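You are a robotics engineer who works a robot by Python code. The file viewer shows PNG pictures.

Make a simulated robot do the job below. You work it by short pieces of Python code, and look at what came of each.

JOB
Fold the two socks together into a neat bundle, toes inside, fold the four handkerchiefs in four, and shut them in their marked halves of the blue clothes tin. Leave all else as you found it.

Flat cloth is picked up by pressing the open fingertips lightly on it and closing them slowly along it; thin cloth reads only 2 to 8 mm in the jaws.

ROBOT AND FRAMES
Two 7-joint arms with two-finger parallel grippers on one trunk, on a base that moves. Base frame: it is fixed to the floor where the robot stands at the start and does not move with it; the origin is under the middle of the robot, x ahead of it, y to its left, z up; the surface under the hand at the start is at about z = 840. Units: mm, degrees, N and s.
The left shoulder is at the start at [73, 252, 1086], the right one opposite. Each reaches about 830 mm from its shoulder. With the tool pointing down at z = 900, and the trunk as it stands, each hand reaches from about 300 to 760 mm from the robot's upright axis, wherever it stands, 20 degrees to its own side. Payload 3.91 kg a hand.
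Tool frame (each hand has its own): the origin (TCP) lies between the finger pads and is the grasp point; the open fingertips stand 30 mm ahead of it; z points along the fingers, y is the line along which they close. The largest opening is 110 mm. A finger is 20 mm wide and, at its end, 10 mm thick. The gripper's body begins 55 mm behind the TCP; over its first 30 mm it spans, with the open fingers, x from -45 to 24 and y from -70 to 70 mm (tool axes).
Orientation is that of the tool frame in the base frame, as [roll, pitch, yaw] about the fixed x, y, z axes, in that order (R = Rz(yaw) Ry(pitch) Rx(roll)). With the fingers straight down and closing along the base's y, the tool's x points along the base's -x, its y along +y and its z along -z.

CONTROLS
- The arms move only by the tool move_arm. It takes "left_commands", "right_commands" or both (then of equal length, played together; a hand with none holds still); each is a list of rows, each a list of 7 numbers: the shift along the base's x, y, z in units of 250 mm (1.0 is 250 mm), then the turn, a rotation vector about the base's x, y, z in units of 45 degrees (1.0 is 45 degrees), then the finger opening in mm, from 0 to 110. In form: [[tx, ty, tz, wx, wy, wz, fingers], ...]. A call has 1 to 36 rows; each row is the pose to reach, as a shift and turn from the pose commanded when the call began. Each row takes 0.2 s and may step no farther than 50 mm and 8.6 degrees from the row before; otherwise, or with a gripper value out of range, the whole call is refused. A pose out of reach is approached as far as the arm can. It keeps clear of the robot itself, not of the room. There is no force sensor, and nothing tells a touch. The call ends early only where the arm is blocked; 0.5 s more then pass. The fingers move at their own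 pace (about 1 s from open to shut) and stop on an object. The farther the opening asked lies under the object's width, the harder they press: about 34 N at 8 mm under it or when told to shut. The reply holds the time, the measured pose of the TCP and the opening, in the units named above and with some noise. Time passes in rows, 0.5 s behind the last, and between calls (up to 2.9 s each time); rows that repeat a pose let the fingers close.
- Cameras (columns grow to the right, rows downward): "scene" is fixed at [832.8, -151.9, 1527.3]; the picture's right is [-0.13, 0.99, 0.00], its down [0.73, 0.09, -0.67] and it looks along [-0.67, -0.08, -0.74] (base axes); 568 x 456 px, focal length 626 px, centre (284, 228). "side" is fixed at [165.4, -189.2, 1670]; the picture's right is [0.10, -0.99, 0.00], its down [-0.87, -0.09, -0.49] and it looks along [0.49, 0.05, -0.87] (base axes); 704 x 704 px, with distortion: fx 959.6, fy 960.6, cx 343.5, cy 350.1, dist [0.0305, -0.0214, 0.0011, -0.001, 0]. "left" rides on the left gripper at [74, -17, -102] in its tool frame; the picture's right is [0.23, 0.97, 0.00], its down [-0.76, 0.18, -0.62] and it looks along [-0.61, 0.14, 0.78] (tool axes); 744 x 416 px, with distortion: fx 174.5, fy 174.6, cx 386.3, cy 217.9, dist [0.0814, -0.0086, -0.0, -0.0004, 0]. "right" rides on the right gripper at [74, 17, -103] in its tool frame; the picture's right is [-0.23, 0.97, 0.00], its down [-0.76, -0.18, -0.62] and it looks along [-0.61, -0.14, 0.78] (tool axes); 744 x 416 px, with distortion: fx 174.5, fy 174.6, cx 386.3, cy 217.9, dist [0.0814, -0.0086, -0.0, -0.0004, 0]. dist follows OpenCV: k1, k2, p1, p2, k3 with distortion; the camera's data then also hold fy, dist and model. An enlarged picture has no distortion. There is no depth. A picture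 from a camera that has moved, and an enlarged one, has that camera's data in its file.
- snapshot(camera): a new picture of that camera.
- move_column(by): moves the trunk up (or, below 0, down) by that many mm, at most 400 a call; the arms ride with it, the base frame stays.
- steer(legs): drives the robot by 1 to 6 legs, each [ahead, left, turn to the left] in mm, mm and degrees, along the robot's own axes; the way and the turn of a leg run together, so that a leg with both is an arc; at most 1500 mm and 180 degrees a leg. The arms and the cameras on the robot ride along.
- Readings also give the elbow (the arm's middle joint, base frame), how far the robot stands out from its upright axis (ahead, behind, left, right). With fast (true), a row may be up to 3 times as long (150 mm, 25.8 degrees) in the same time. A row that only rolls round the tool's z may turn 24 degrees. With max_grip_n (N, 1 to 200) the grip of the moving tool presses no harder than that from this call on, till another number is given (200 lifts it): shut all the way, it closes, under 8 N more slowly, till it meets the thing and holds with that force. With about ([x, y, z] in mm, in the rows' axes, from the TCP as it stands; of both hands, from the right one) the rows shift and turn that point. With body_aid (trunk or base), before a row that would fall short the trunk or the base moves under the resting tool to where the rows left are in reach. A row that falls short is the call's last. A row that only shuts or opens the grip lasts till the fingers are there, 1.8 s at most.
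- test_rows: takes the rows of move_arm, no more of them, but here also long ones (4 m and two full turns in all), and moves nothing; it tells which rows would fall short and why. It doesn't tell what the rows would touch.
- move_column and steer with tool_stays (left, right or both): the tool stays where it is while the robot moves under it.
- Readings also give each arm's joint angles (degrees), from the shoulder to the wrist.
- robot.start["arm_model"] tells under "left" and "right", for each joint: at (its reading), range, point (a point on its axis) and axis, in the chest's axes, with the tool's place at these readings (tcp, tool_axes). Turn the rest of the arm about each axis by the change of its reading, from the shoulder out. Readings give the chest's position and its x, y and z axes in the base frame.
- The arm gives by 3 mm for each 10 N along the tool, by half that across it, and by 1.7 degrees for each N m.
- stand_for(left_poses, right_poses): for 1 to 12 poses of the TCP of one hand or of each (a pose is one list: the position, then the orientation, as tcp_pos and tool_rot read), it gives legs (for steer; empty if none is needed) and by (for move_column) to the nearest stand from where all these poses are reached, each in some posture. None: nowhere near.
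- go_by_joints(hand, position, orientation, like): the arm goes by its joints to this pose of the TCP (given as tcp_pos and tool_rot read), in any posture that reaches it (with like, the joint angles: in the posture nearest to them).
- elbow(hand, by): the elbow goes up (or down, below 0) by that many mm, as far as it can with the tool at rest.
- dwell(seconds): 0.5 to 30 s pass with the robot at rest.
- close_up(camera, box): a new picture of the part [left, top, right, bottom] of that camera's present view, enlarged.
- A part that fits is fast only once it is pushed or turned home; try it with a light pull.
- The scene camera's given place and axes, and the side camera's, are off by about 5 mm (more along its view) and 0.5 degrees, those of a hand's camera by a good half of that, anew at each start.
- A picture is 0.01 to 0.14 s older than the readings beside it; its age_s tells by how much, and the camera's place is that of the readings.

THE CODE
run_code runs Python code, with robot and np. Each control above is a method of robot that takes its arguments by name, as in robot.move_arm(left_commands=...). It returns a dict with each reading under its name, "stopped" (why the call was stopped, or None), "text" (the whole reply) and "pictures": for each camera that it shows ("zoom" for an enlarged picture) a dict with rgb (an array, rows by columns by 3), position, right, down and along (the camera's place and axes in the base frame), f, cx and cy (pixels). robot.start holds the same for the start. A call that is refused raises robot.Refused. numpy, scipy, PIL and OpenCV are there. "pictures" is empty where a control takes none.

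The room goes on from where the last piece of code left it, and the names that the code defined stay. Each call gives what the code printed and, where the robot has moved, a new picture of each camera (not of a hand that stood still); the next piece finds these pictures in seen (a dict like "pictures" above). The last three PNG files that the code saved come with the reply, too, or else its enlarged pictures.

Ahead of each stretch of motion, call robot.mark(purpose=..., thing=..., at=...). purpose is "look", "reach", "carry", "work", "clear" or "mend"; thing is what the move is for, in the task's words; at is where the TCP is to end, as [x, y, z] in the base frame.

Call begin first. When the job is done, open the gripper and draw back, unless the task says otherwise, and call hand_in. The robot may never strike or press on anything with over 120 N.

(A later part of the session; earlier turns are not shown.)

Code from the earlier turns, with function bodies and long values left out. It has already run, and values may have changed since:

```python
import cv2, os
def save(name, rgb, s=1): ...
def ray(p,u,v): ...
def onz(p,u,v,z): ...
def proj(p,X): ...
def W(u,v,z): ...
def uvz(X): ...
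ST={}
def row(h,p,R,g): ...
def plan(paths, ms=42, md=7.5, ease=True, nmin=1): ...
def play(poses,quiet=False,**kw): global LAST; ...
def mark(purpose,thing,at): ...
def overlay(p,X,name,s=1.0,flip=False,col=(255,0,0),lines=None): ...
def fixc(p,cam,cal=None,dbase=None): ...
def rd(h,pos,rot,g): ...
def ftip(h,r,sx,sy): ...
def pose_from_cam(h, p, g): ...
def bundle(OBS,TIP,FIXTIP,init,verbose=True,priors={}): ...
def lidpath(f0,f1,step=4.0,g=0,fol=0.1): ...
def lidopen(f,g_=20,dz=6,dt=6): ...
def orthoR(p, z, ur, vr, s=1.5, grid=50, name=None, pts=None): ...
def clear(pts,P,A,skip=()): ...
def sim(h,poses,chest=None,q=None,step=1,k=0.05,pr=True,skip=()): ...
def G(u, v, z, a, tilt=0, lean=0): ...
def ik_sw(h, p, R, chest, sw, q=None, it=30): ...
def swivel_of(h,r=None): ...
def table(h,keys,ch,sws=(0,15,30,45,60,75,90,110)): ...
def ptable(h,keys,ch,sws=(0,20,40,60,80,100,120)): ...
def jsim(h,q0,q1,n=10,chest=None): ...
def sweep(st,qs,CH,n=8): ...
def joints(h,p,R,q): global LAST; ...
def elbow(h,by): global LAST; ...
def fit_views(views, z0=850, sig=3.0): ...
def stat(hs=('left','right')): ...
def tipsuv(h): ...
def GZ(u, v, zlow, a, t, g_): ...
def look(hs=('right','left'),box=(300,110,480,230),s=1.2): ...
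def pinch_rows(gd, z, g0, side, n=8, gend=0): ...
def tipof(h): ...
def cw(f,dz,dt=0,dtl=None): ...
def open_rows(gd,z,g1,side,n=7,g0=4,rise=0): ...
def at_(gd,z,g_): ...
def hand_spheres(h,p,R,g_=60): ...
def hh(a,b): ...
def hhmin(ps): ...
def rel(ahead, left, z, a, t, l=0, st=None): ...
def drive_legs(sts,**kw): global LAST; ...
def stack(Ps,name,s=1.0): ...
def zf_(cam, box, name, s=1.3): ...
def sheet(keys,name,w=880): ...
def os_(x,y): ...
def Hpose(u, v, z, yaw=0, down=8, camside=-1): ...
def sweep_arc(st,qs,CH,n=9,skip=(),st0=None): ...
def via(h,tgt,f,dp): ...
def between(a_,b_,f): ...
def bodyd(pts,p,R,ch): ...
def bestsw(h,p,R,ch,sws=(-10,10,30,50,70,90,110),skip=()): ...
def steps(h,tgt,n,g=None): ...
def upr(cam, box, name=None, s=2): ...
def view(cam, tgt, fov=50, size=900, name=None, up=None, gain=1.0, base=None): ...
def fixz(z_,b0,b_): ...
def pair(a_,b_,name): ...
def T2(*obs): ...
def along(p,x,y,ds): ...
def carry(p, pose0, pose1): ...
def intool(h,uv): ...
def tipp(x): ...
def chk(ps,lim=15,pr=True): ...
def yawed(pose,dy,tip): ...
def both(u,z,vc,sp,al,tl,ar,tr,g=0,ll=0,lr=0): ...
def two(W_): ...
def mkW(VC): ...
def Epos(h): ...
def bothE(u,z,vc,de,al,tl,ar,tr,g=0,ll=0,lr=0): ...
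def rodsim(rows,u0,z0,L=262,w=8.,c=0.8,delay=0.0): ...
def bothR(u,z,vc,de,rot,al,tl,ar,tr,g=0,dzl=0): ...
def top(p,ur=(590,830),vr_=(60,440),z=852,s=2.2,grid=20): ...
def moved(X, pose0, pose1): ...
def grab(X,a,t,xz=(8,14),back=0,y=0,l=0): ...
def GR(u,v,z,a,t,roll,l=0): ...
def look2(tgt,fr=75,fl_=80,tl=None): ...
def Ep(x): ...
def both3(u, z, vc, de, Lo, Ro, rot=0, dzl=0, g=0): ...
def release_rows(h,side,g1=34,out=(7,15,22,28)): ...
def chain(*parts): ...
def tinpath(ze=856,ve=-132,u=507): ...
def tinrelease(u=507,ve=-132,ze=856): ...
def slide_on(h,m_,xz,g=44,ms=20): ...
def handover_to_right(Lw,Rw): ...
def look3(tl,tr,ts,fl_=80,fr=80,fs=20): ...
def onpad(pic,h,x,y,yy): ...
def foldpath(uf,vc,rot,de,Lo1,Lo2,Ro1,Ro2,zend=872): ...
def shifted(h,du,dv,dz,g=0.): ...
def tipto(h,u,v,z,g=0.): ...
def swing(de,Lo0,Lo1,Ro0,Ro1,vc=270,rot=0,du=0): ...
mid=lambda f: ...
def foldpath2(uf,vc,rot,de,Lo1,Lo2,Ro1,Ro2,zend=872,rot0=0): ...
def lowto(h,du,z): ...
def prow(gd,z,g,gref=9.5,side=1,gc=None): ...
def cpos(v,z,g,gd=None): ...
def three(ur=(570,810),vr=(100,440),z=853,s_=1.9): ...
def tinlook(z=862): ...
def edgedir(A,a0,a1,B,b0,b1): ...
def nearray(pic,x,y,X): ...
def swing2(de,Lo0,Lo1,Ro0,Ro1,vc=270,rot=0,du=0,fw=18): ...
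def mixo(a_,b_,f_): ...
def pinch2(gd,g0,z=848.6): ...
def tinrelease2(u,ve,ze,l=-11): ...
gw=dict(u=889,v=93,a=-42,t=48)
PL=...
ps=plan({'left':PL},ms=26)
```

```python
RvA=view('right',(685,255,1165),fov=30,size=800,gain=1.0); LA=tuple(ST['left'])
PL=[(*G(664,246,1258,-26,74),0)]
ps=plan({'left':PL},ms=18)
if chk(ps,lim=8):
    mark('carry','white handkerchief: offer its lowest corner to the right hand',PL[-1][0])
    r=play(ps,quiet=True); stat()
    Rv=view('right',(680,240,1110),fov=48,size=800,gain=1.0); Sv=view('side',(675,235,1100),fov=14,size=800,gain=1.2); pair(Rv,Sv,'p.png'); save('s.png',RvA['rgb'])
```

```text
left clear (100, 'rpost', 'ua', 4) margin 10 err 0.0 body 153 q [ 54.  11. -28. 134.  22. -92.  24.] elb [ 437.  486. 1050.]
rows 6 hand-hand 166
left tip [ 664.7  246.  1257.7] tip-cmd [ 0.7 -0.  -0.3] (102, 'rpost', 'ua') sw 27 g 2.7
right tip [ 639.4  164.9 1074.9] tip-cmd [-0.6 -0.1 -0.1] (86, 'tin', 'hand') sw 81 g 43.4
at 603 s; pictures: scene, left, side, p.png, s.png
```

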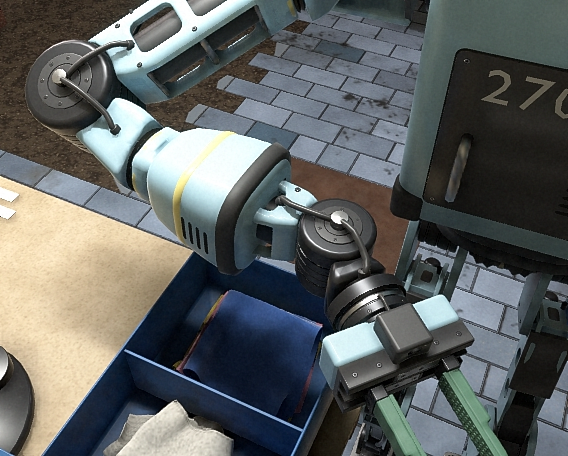

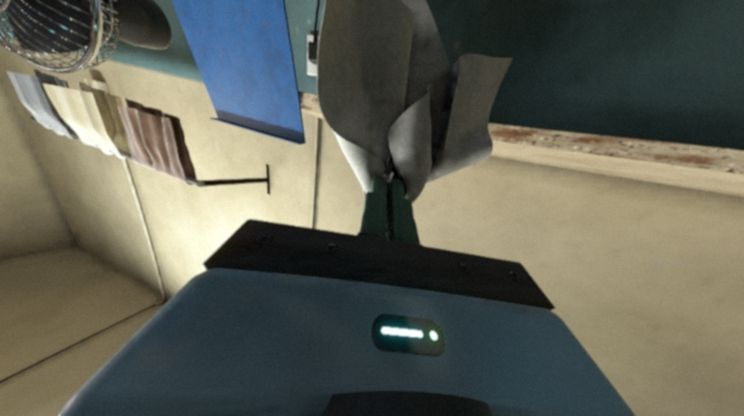

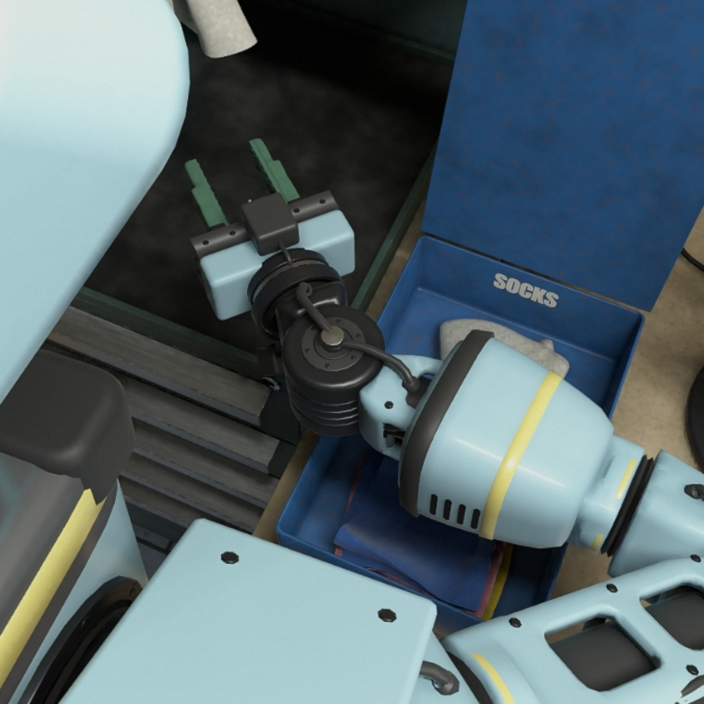

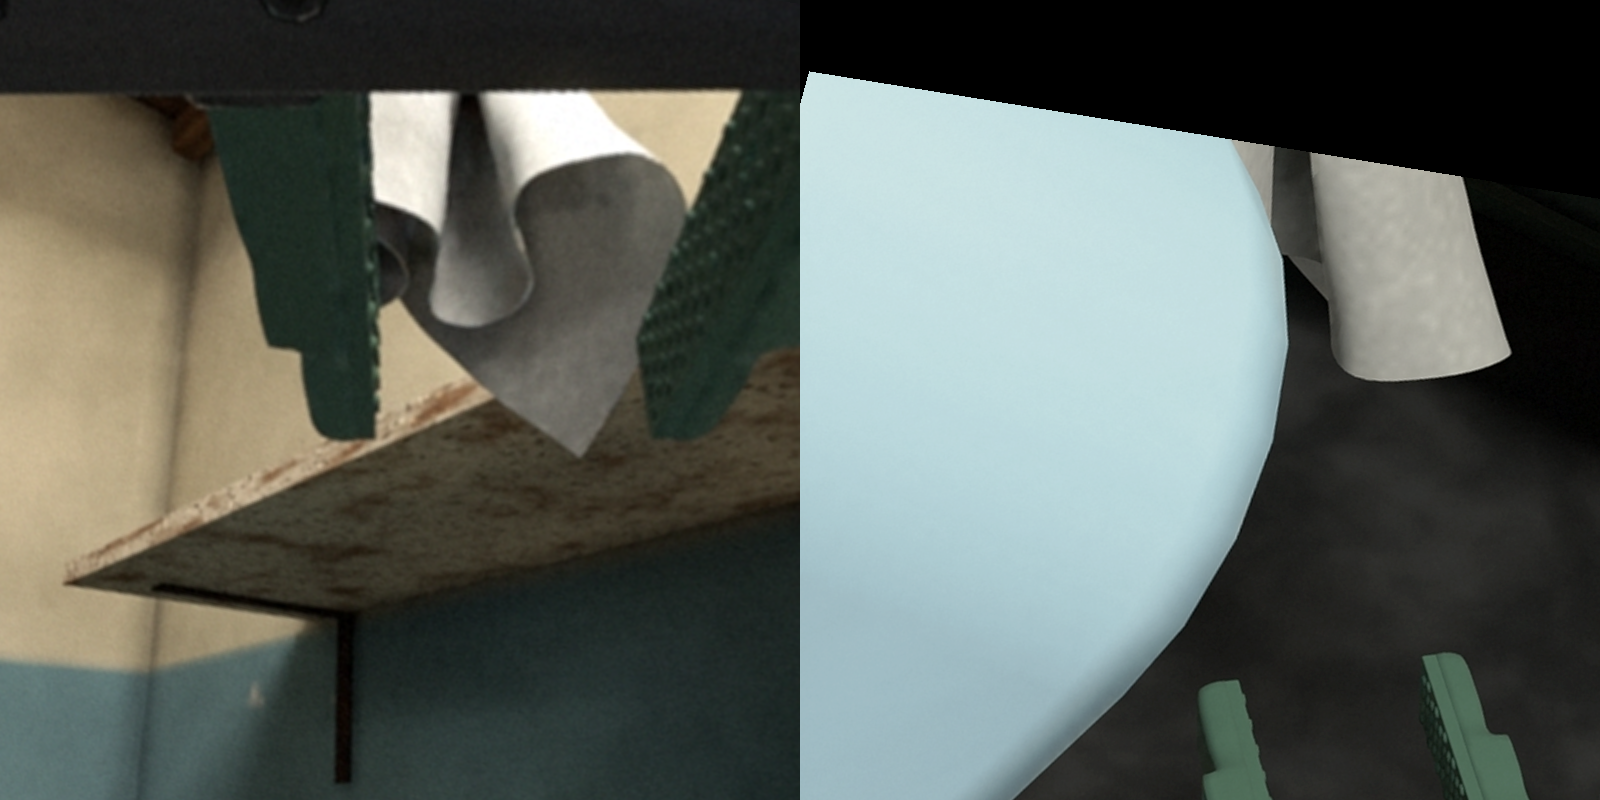

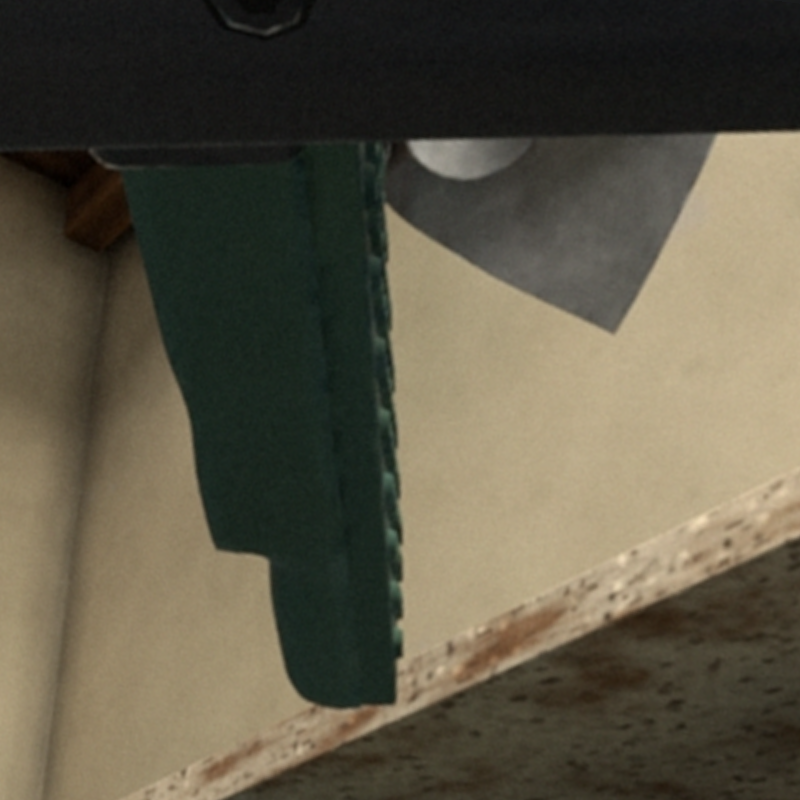

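```python
A_=carry(RvA,LA[:2],ST['left'][:2])
C,e=T2((A_,615,333),(Rv,581,459)); print(C,e)
e1,q1=edgedir(Rv,(581,459),(630,380),A_,(615,333),(690,195)); e2,q2=edgedir(Rv,(581,459),(470,378),A_,(615,333),(480,270))
print(e1.round(2),q1,e2.round(2),q2,np.degrees(np.arccos(e1@e2)),np.cross(e1,e2).round(2))
print('inner loop bottom',T2((A_,465,180),(Rv,478,326)))
print('front fold',T2((Rv,600,153),(Sv,620,379)))
print(proj(Sv,W(*C)[None]))
```

```text
[ 718.   211.4 1094.1] [1.0, 1.0]
[ 0.  -0.7  0.7] 0.2 [-0.1  0.7  0.7] 0.23 90.1539158512171 [-1.  -0.1 -0.1]
inner loop bottom (array([ 696.5,  228.2, 1133.2]), [2.1, 2.1])
front fold (array([ 675.6,  168.4, 1146.3]), [1.6, 1.6])
[[576.2 363.9]]
at 603 s; pictures: none, as the robot has not moved
```

```python
RvB=Rv; LB=tuple(ST['left']); AB=A_
L1=G(650,277,1250,-52,74); Xc=moved(C,ST['left'][:2],L1); print(Xc)
Rg=grab(Xc,66,98,(6,18),back=40)
ps=plan({'left':[(*L1,0)],'right':[(*Rg,44)]},ms=14,md=4)
if chk(ps,lim=10):
    mark('reach','white handkerchief: its lowest corner',Rg[0])
    r=play(ps,quiet=True); stat()
    Rv=view('right',tuple(Xc+[0,0,15]),fov=44,size=800,gain=1.1); Sv=view('side',tuple(Xc),fov=12,size=800,gain=1.2); pair(Rv,Sv,'p.png')
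```

```text
[ 683.4  222.2 1086.1]
left clear (48, 'rpost', 'ua', 7) margin 10 err 0.0 body 165 q [ 49.  21. -12. 127.  63. -79.  -0.] elb [ 406.  546. 1043.]
right clear (37, 'tin', 'fa', 7) margin 16 err 0.0 body 192 q [ 37.  35. -49. 109. -61.  10. 108.] elb [ 395. -244. 1019.]
rows 8 hand-hand 153
left tip [ 651.6  277.4 1250.4] tip-cmd [1.6 0.4 0.4] (49, 'rpost', 'ua') sw 24 g 2.7
right tip [ 671.3  195.7 1087.8] tip-cmd [-0.5 -0.4 -0.4] (36, 'tin', 'ua') sw 52 g 43.4
at 606 s; pictures: scene, right, left, side, p.png
```

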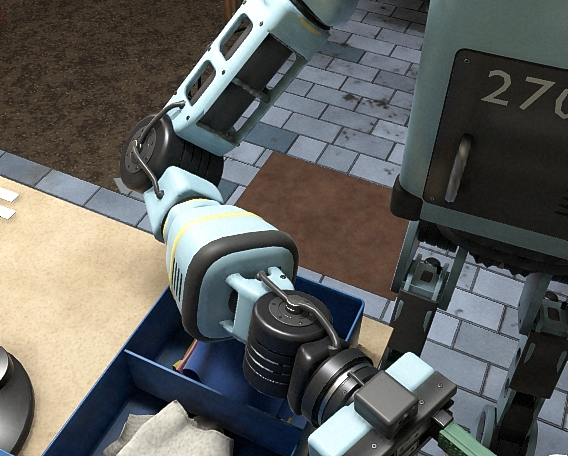

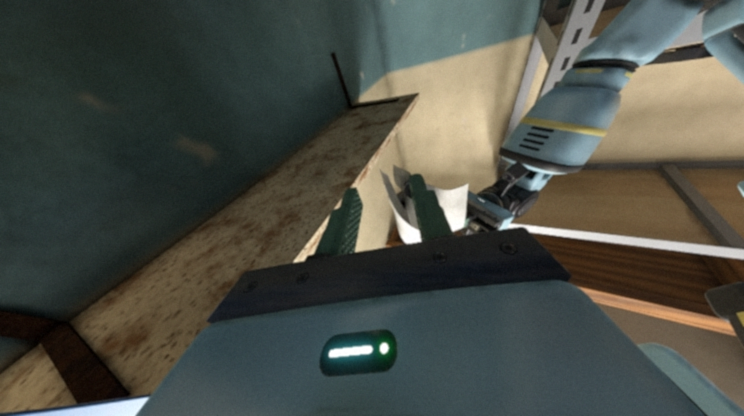

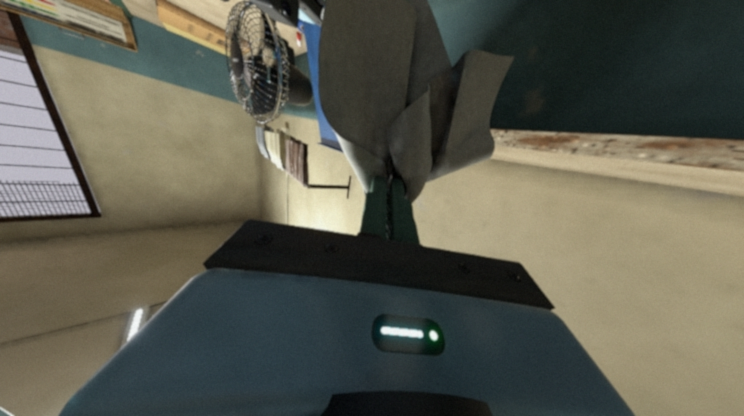

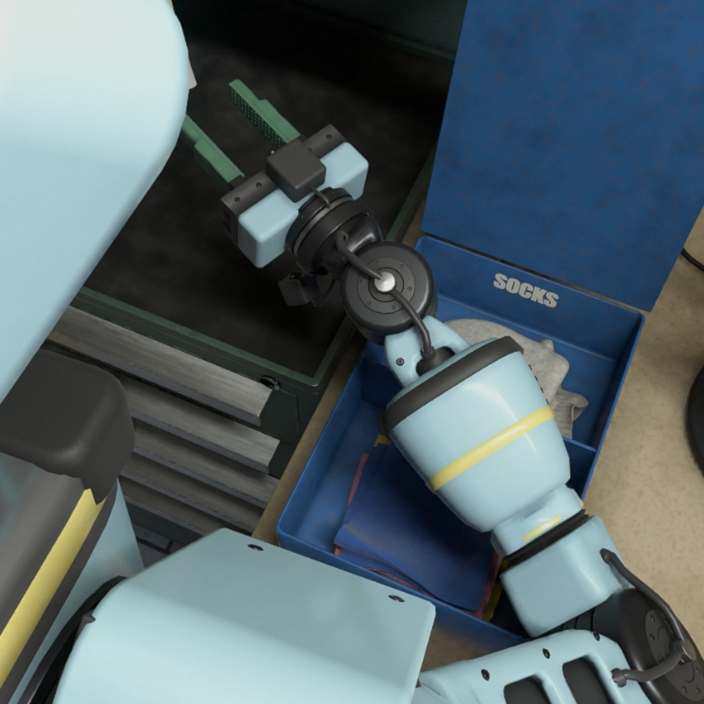

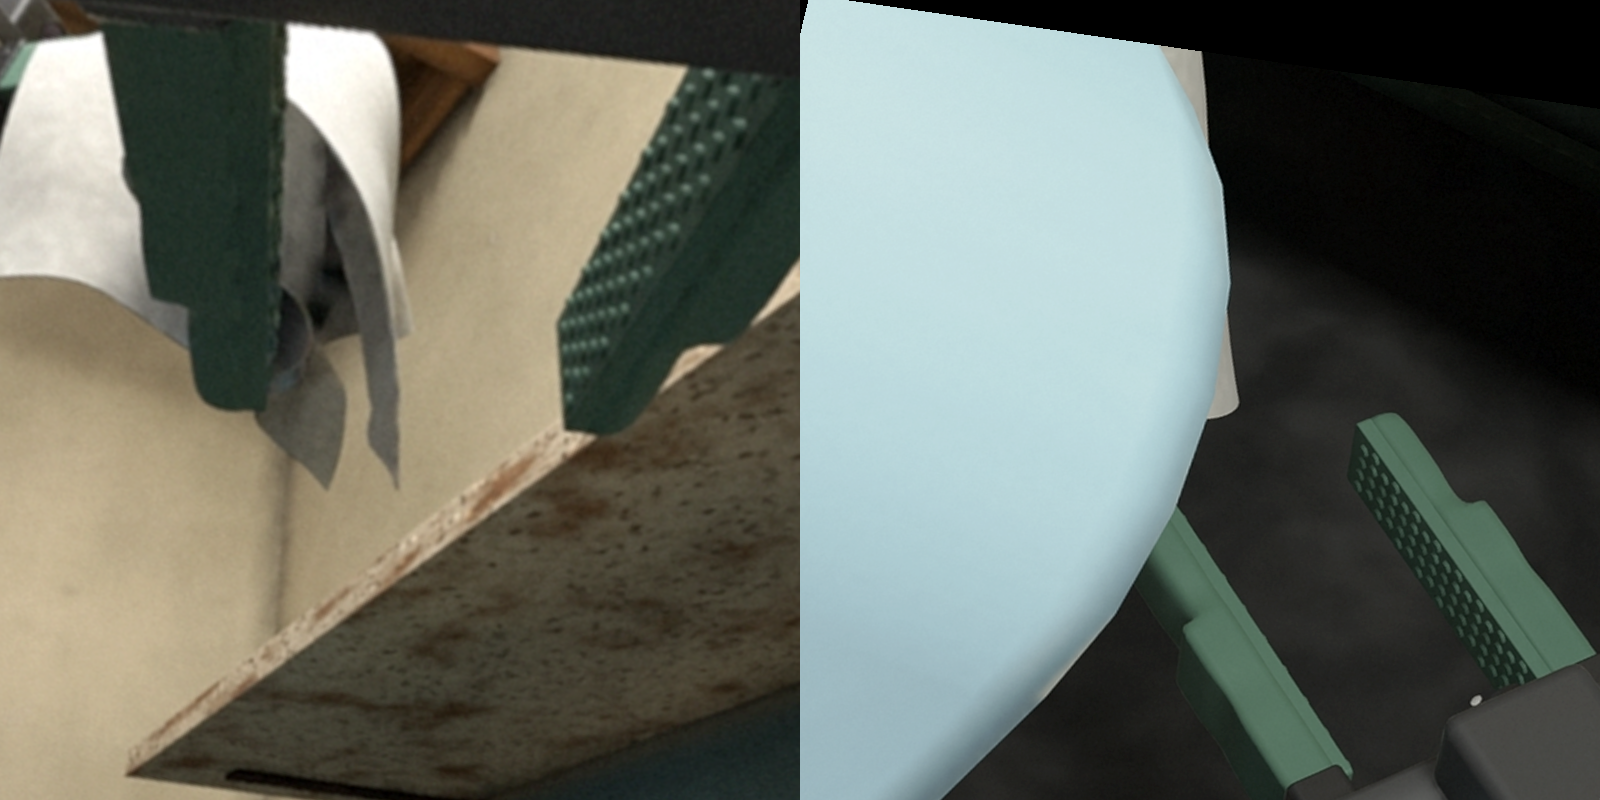

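```python
B_=carry(RvB,LB[:2],ST['left'][:2]); A_=carry(RvA,LA[:2],ST['left'][:2])
for px in ((399,491),(329,490)):
    C_,e=T2((A_,615,333),(B_,581,459),(Rv,*px)); print(px,C_,e,intool('right',C_))
C_,e=T2((B_,581,459),(Rv,399,491)); print(C_,e,intool('right',C_))
```

```text
(399, 491) [ 683.   222.5 1084.5] [1.1, 2.1, 2.6] [ 7.6  0.4 57.9]
(329, 490) [ 669.   219.8 1077.9] [1.9, 3.1, 1.5] [13.  12.1 48.9]
[ 683.1  222.  1084. ] [2.2, 2.2] [ 8.   0.2 57.4]
at 606 s; pictures: none, as the robot has not moved
```

```python
o_,d_=ray(Rv,329,490); d_=d_/np.linalg.norm(d_)
for t_ in range(150,300,15):
    X_=o_+d_*t_; print(intool('right',uvz(X_)),proj(B_,X_[None]).round(),proj(A_,X_[None]).round())
```

```text
[19.5 13.3 35.9] [[619. 490.]] [[665. 328.]]
[14.  12.7 49.9] [[573. 475.]] [[608. 328.]]
[ 8.6 12.  63.8] [[531. 461.]] [[555. 328.]]
[ 3.1 11.4 77.8] [[493. 448.]] [[507. 328.]]
[-2.4 10.8 91.7] [[459. 437.]] [[463. 328.]]
[ -7.9  10.2 105.7] [[428. 427.]] [[422. 328.]]
[-13.4   9.6 119.6] [[400. 417.]] [[385. 328.]]
[-18.8   9.  133.6] [[373. 408.]] [[349. 328.]]
[-24.3   8.4 147.5] [[349. 400.]] [[317. 328.]]
[-29.8   7.8 161.5] [[327. 393.]] [[286. 328.]]
at 606 s; pictures: none, as the robot has not moved
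```

```python
rows=slide_on('right',np.array([7.7,0.5,57.7]),(6,18),g=40,ms=14)
if chk({'right':rows},lim=10):
    mark('reach','white handkerchief: take the lowest corner',rows[-1][0])
    r=play({'right':rows},quiet=True,max_grip_n=25); stat()
    Rv=view('right',tuple(Xc+[0,0,10]),fov=50,size=800,gain=1.1); Sv=view('side',tuple(Xc),fov=12,size=800,gain=1.2); pair(Rv,Sv,'p.png')
```

```text
right clear (31, 'tin', 'ua', 1) margin 36 err 0.0 body 228 q [ 43.  30. -54. 104. -64.   7. 112.] elb [ 423. -218. 1025.]
rows 7 hand-hand 143
left tip [ 651.5  277.5 1250.1] tip-cmd [1.5 0.5 0.1] (49, 'rpost', 'ua') sw 24 g 2.7
right tip [ 686.8  232.2 1091.2] tip-cmd [-0.6 -0.2 -0.8] (32, 'tin', 'ua') sw 53 g 1.5
at 608 s; pictures: scene, right, side, p.png
```

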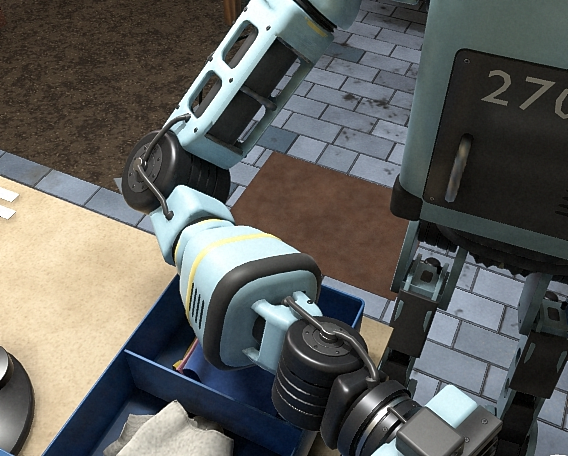

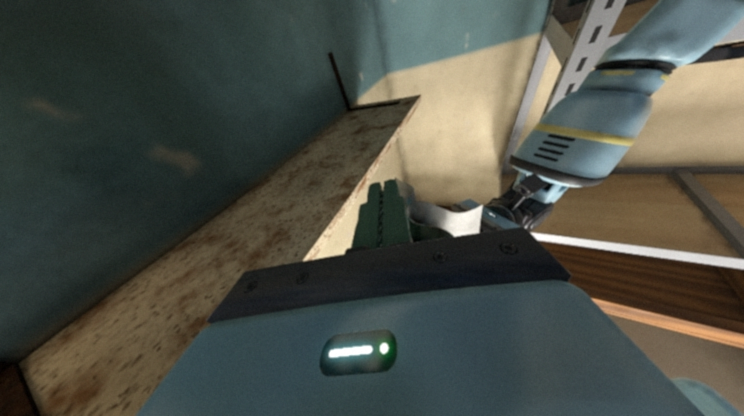

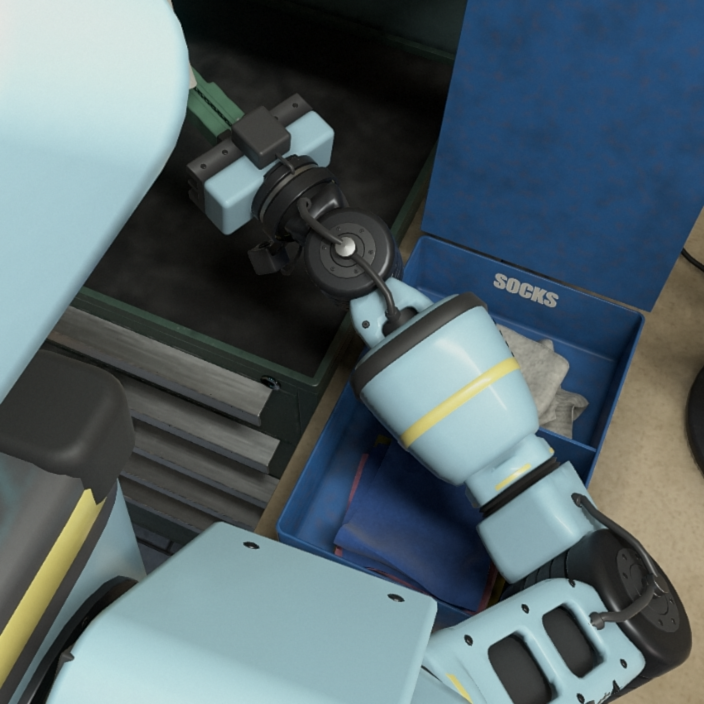

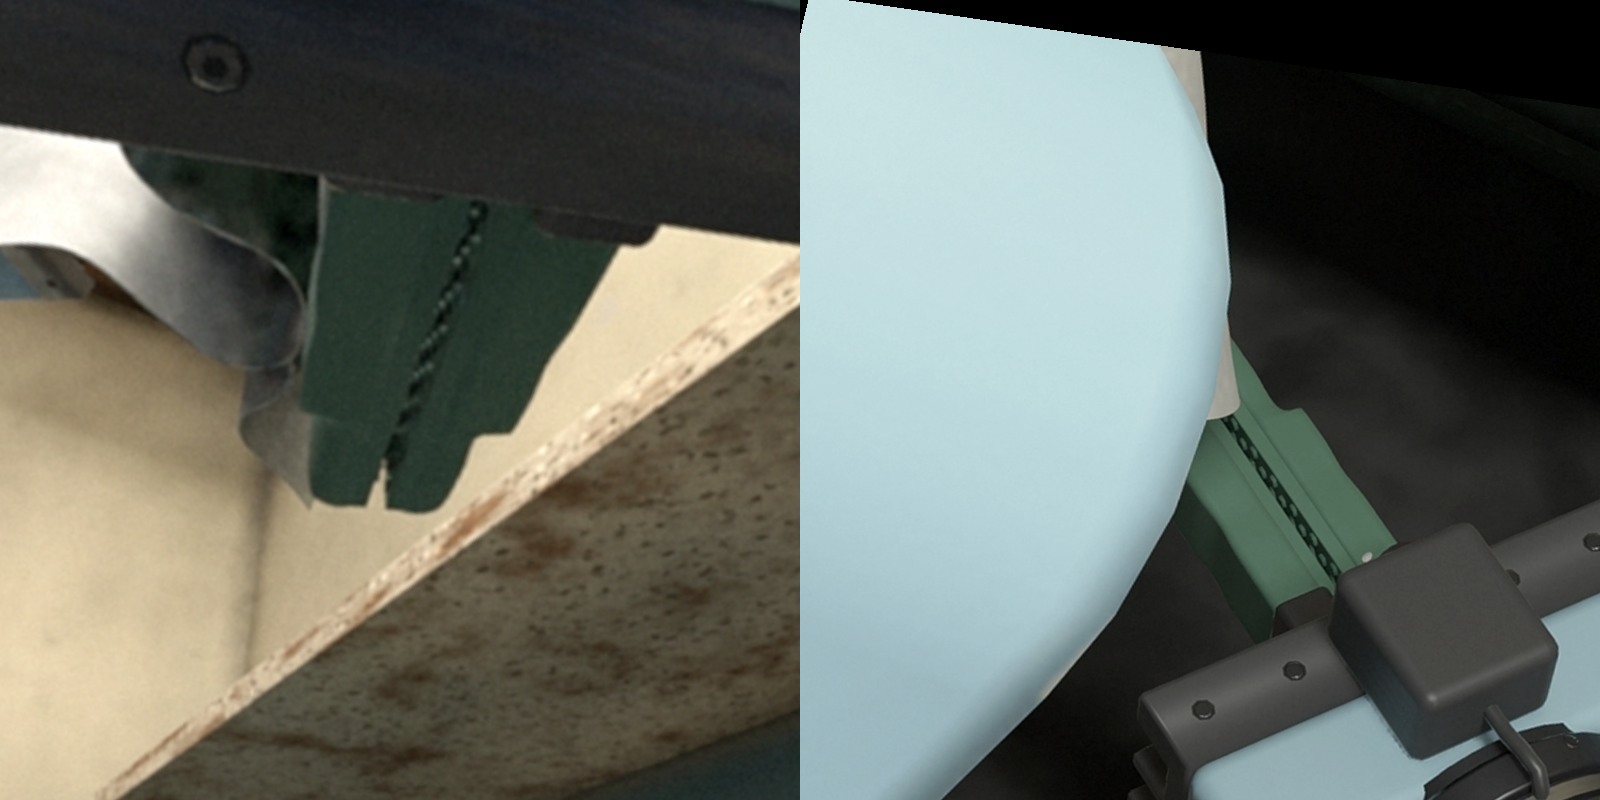

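```python
Lw=[(*G(660,303,1230,-52,77),0),(*G(668,335,1200,-50,80),0),(*G(665,350,1175,-48,82),0)]
Rw=[(*GR(690,215,1130,52,92,-18),0),(*GR(697,203,1180,34,83,-48),0),(*GR(705,207,1222,22,78,-70),0)]
ps=handover_to_right(Lw,Rw)
print([round(np.linalg.norm(tipp(a_)-tipp(b_))) for a_,b_ in zip(ps['left'],ps['right'])])
if chk(ps,lim=10):
    mark('work','white handkerchief: let it hang from one corner',ps['right'][-1][0])
    r=play(ps,quiet=True); stat()
    Lv,Rv,Sv=look3((712,240,1090),(722,228,1150),(712,228,1090),fl_=72,fr=100,fs=26)
```

```text
[162, 151, 142, 136, 131, 129, 129, 131, 136, 139, 144, 151, 156, 156, 156, 171, 200, 226, 239, 255, 262]
left clear (21, 'rb3', 'fa', 17) margin 17 err 0.0 body 209 q [ 11.  21.   7. 118.  86. -59. -49.] elb [224. 542. 951.]
right clear (65, 'tin', 'fa', 0) margin 17 err 0.0 body 164 q [ 130.   15. -110.  117.   35.  -77.   30.] elb [ 511. -121. 1427.]
rows 21 hand-hand 94
left tip [ 641.2  385.4 1074.6] tip-cmd [ 1.2  0.4 -0.4] (39, 'rpost', 'fa') sw 22 g 43.9
right tip [ 711.   224.6 1270.1] tip-cmd [-1.  -0.4  0.1] (178, 'lid7', 'hand') sw 120 g 1.5
at 615 s; pictures: scene, right, left, side, p.png, s.png
```

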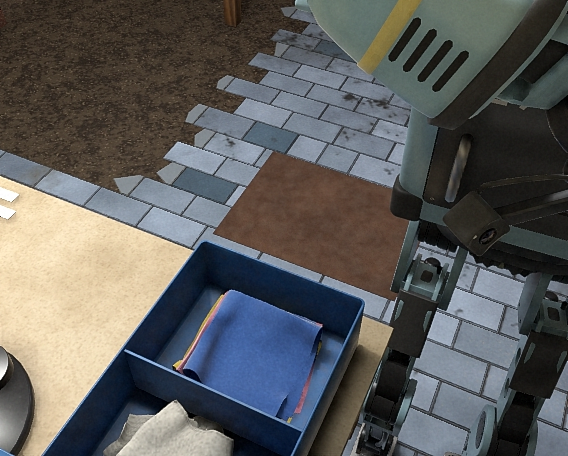

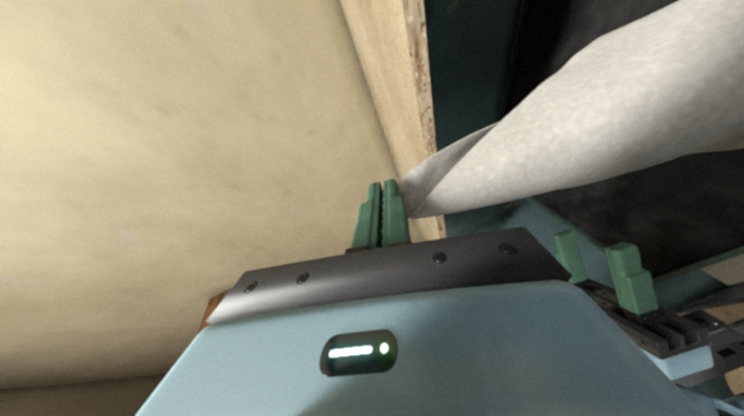

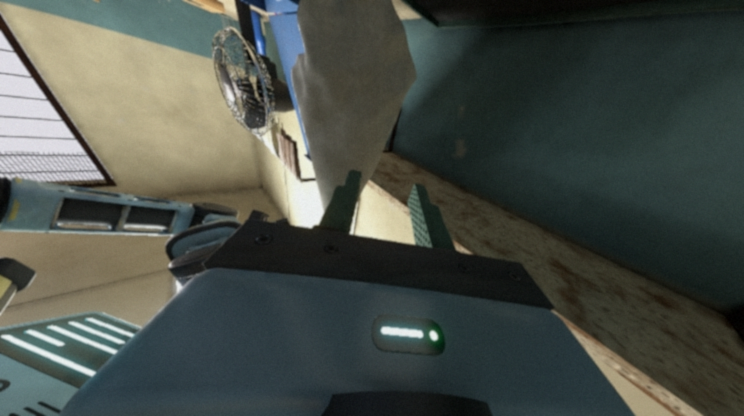

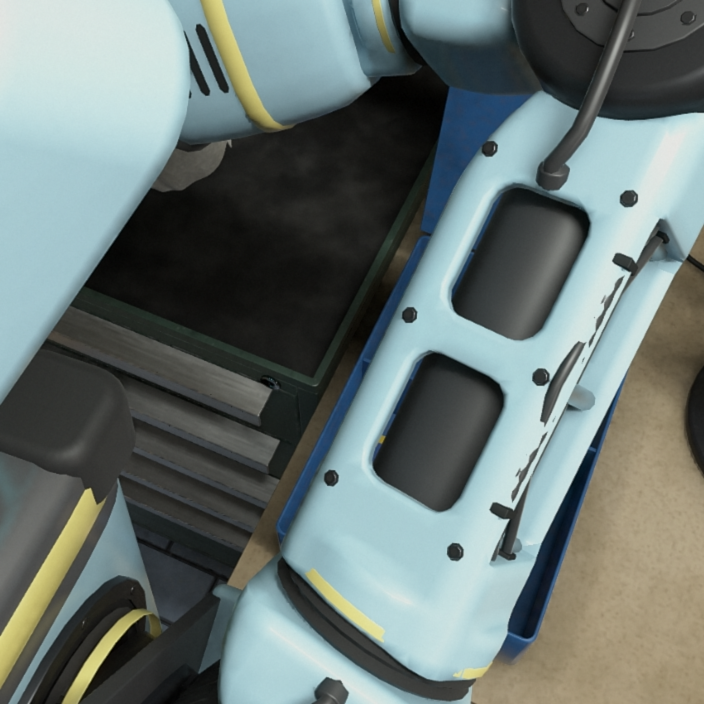

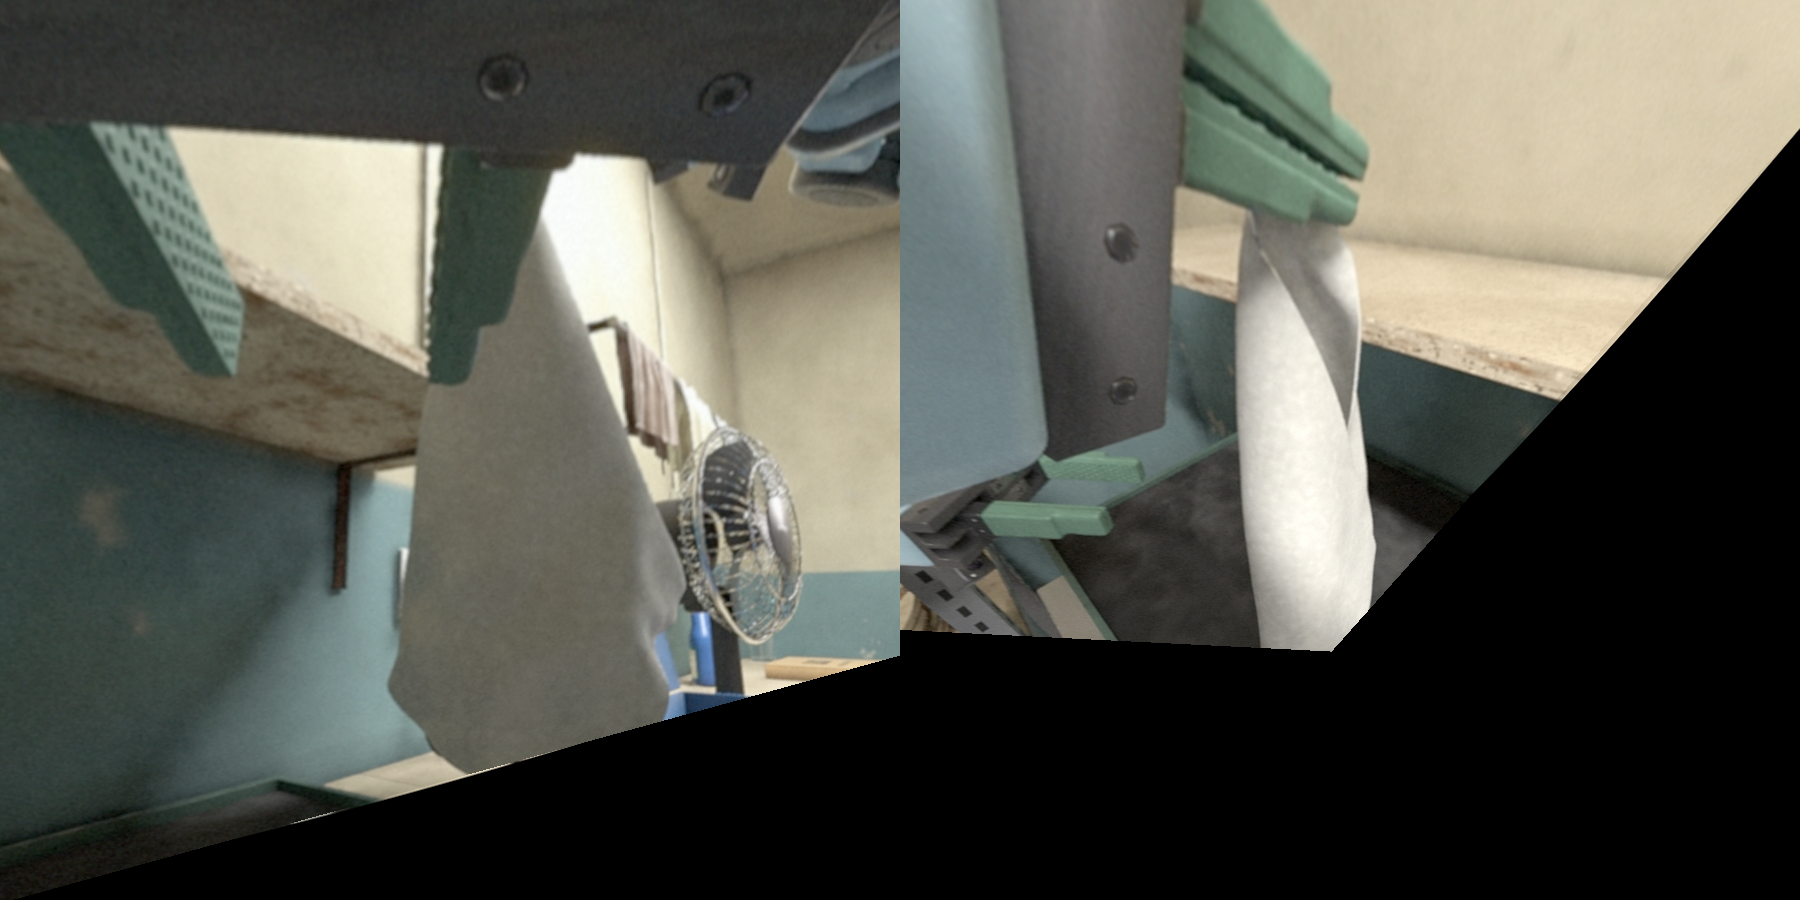

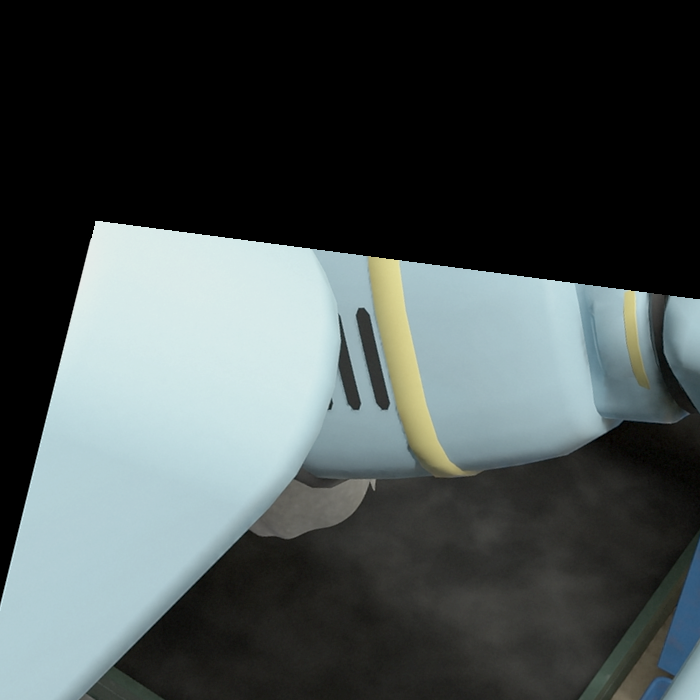

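```python
Rv=view('right',(715,220,1100),fov=60,size=900,gain=0.9); Lv=view('left',(705,230,1050),fov=56,size=900,gain=1.4); pair(Lv,Rv,'p.png')
LvA=Lv; RvA=Rv; RA=tuple(ST['right'])
for aR in (72,85):
    R1=GR(675,240,1290,aR,76,-80); L1=G(655,372,1065,-68,90)
    ps=plan({'left':[(*L1,36)],'right':[(*R1,0)]},ms=16,md=4.5); print(chk(ps,lim=10))
print(robot.start['arm_model']['right'])
```

```text
left clear (17, 'rpost', 'fa', 12) margin 27 err 0.0 body 205 q [ 22.  20.   4.  99. 103. -74. -65.] elb [283. 542. 964.]
right clear (88, 'lid7', 'hand', 13) margin 23 err 0.0 body 166 q [ 131.   35. -117.  111.   26.    1.    7.] elb [ 483. -237. 1406.]
rows 14 hand-hand 204
True
left clear (17, 'rpost', 'fa', 15) margin 26 err 0.0 body 205 q [ 22.  20.   4.  99. 103. -74. -65.] elb [283. 541. 964.]
right clear (77, 'lid7', 'hand', 14) margin 23 err 0.0 body 166 q [ 130.   33. -120.  101.   23.   23.    7.] elb [ 490. -225. 1406.]
rows 17 hand-hand 204
True
{'at': [57.03, 118.14, 5.8, 122.91, 130.36, -101.72, 32.37], 'range': [[-66.0, 170.0], [-23.0, 147.0], [-147.0, 147.0], [2.0, 144.0], [-164.0, 164.0], [-115.0, 115.0], [-172.0, 172.0]], 'point': [[20.0, -182.0, 0.0], [20.0, -252.0, 0.0], [-19.5, -340.0, 25.6], [-97.7, -544.0, 111.9], [-40.4, -514.4, 191.9], [86.3, -406.0, 317.7], [114.8, -406.1, 270.6]], 'axis': [[0.0, -1.0, 0.0], [-0.5442, 0.0, -0.8389], [-0.3957, -0.8818, 0.2567], [-0.791, 0.4692, 0.3926], [0.6067, 0.5191, 0.602], [0.4523, -0.8482, 0.2756], [0.5168, -0.0026, -0.8561]], 'slides': [False, False, False, False, False, False, False], 'tcp': [184.5, -406.5, 155.1], 'tool_axes': [[-0.8561, 0.0069, -0.5168], [0.0072, 1.0, 0.0014], [0.5168, -0.0026, -0.8561]]}
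at 619 s; pictures: p.png
```

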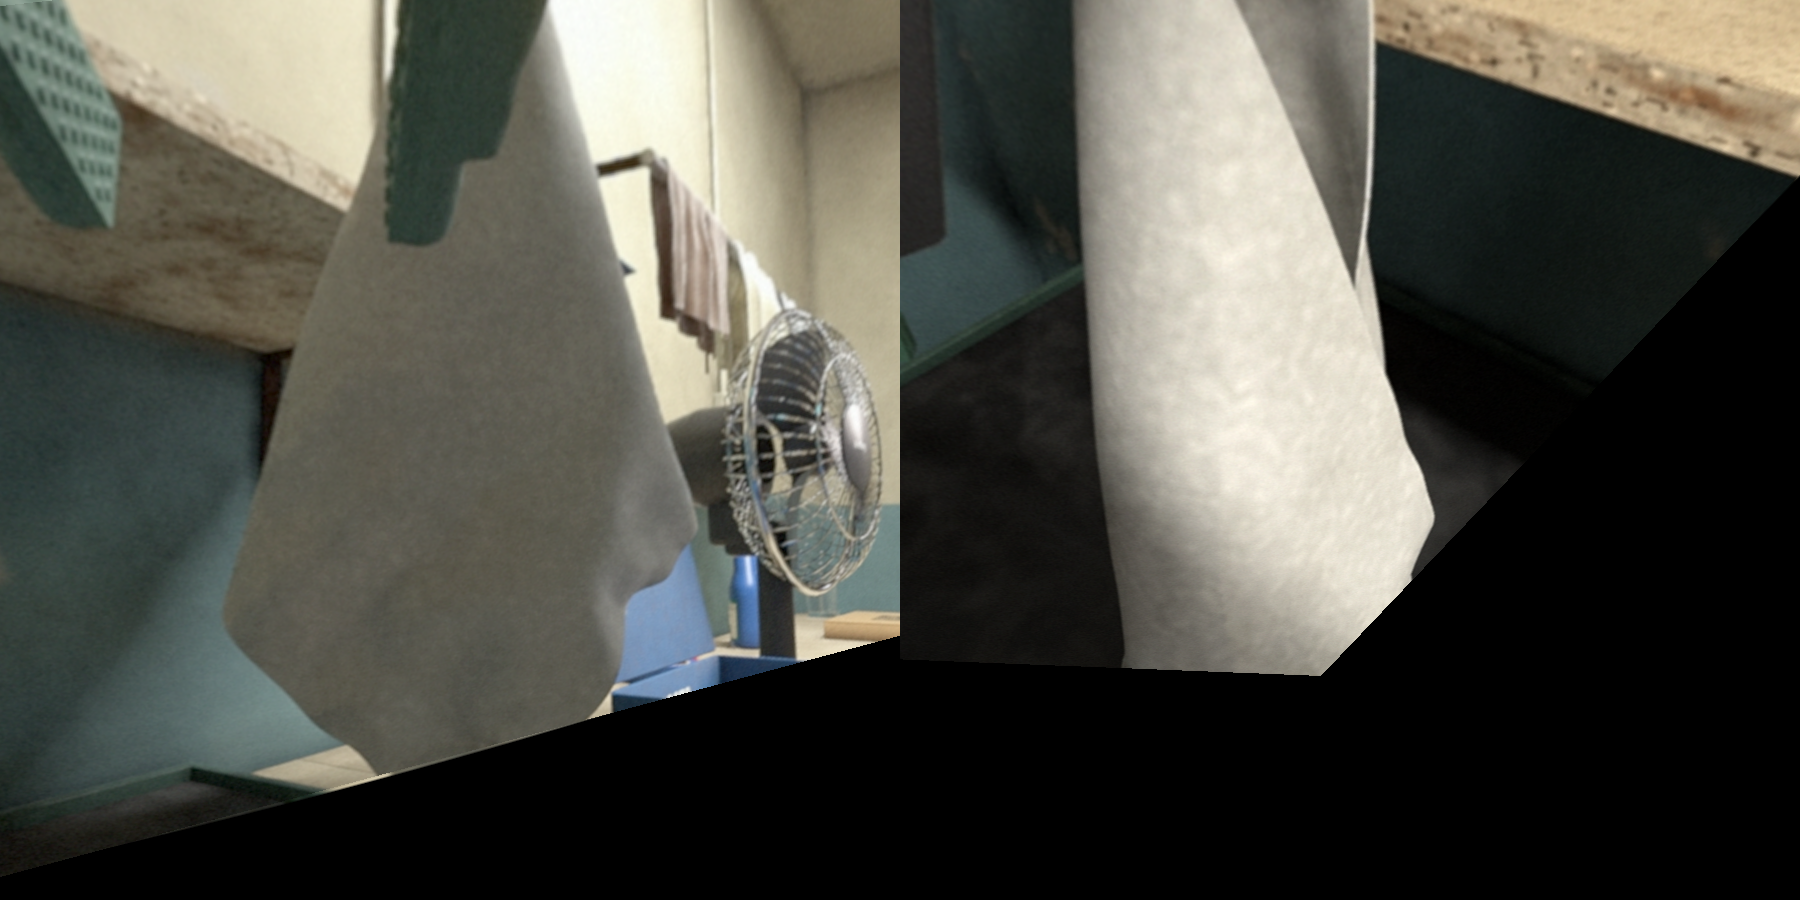

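```python
for pl in ((695,535),(662,580),(680,470)):
    print(pl,T2((Rv,534,518),(Lv,*pl)))
Rf=robot.snapshot(camera='right')['pictures']['right']; save('p.png',cv2.resize(Rf['rgb'][0:260,380:744],None,fx=3.5,fy=3.5,interpolation=cv2.INTER_CUBIC))
for z_ in (1080,1050,1020): print(uvz(onz(Rv,534,518,z_)).round(), uvz(onz(Rv,456,290,z_+80)).round())
```

```text
(695, 535) (array([ 679.2,  177.8, 1052.4]), [54.3, 54.3])
(662, 580) (array([ 690.3,  184.1, 1035.6]), [54.3, 54.3])
(680, 470) (array([ 677.7,  172.5, 1072.4]), [44.9, 44.9])
[ 724.  194. 1080.] [ 713.  217. 1160.]
[ 743.  205. 1050.] [ 745.  242. 1130.]
[ 763.  216. 1020.] [ 776.  267. 1100.]
at 621 s; pictures: p.png
```

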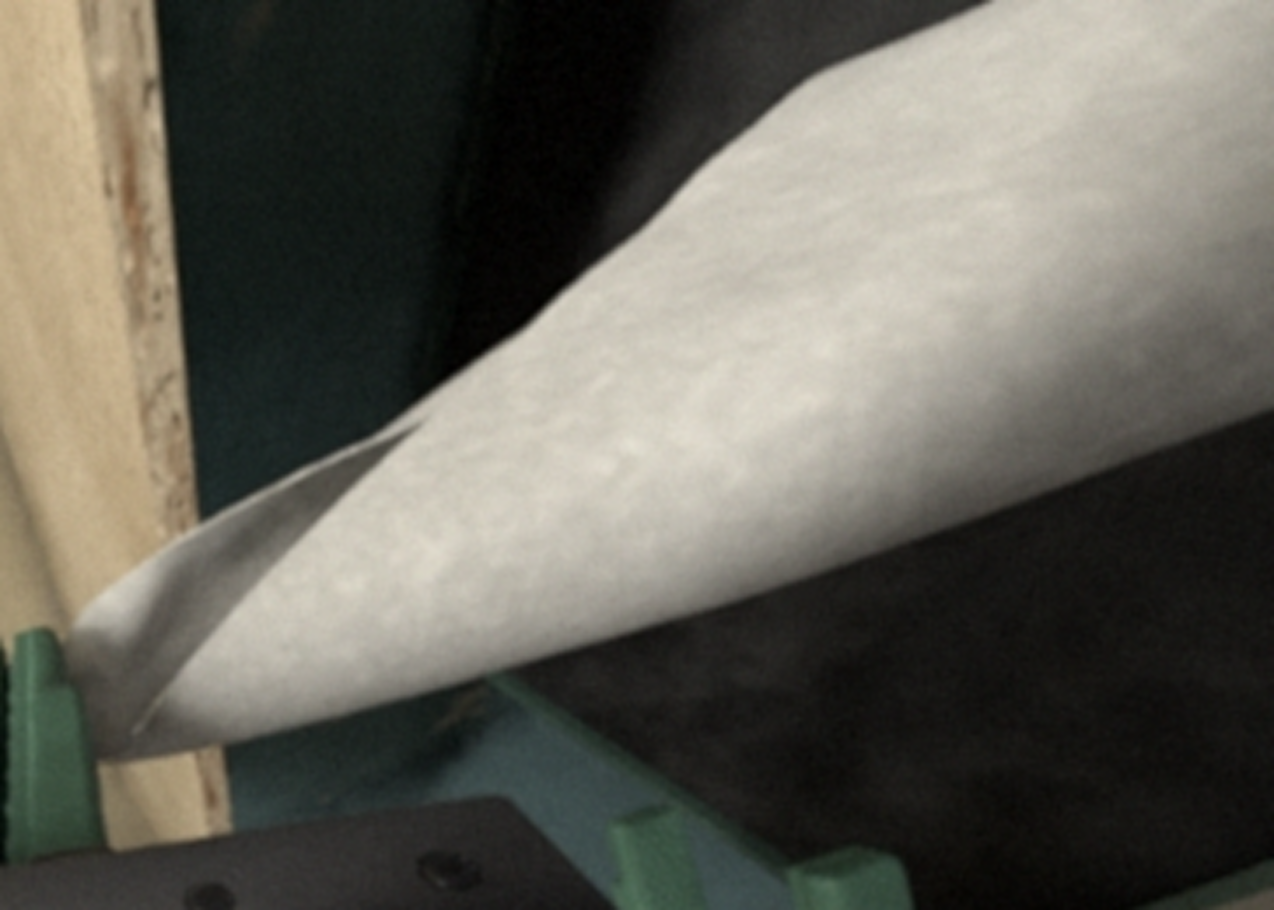

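```python
for aR,uR,aL in ((98,660,-76),(105,660,-70)):
    R1=GR(uR,228,1288,aR,76,-80); Xc=moved((740,203,1055),RA[:2],R1); print(Xc)
    L1=grab(Xc,aL,92,(3,11),back=110)
    ps=plan({'left':[(*L1,36)],'right':[(*R1,0)]},ms=16,md=4.5); print(chk(ps,lim=10))
    print(robot.test_rows(left_commands=[row('left',*x_) for x_ in ps['left']],right_commands=[row('right',*x_) for x_ in ps['right']])['text'])
```

```text
[ 685.2  253.1 1073. ]
left clear (30, 'rpost', 'fa', 8) margin 26 err 0.0 body 200 q [ 28.  18.  -0.  93. 106. -79. -67.] elb [317. 530. 972.]
right clear (70, 'lid7', 'hand', 15) margin 23 err 0.0 body 166 q [ 128.   32. -120.   93.   19.   41.    6.] elb [ 498. -218. 1397.]
rows 20 hand-hand 202
True
every row is in reach
[ 682.  256. 1073.]
left clear (36, 'rpost', 'fa', 9) margin 26 err 0.0 body 192 q [ 22.  18.   2. 101. 103. -73. -64.] elb [286. 527. 959.]
right clear (55, 'lid7', 'fa', 20) margin 23 err 0.0 body 166 q [ 126.   29. -119.   86.   18.   51.    6.] elb [ 508. -202. 1390.]
rows 21 hand-hand 203
True
every row is in reach
at 621 s; pictures: scene, side
```

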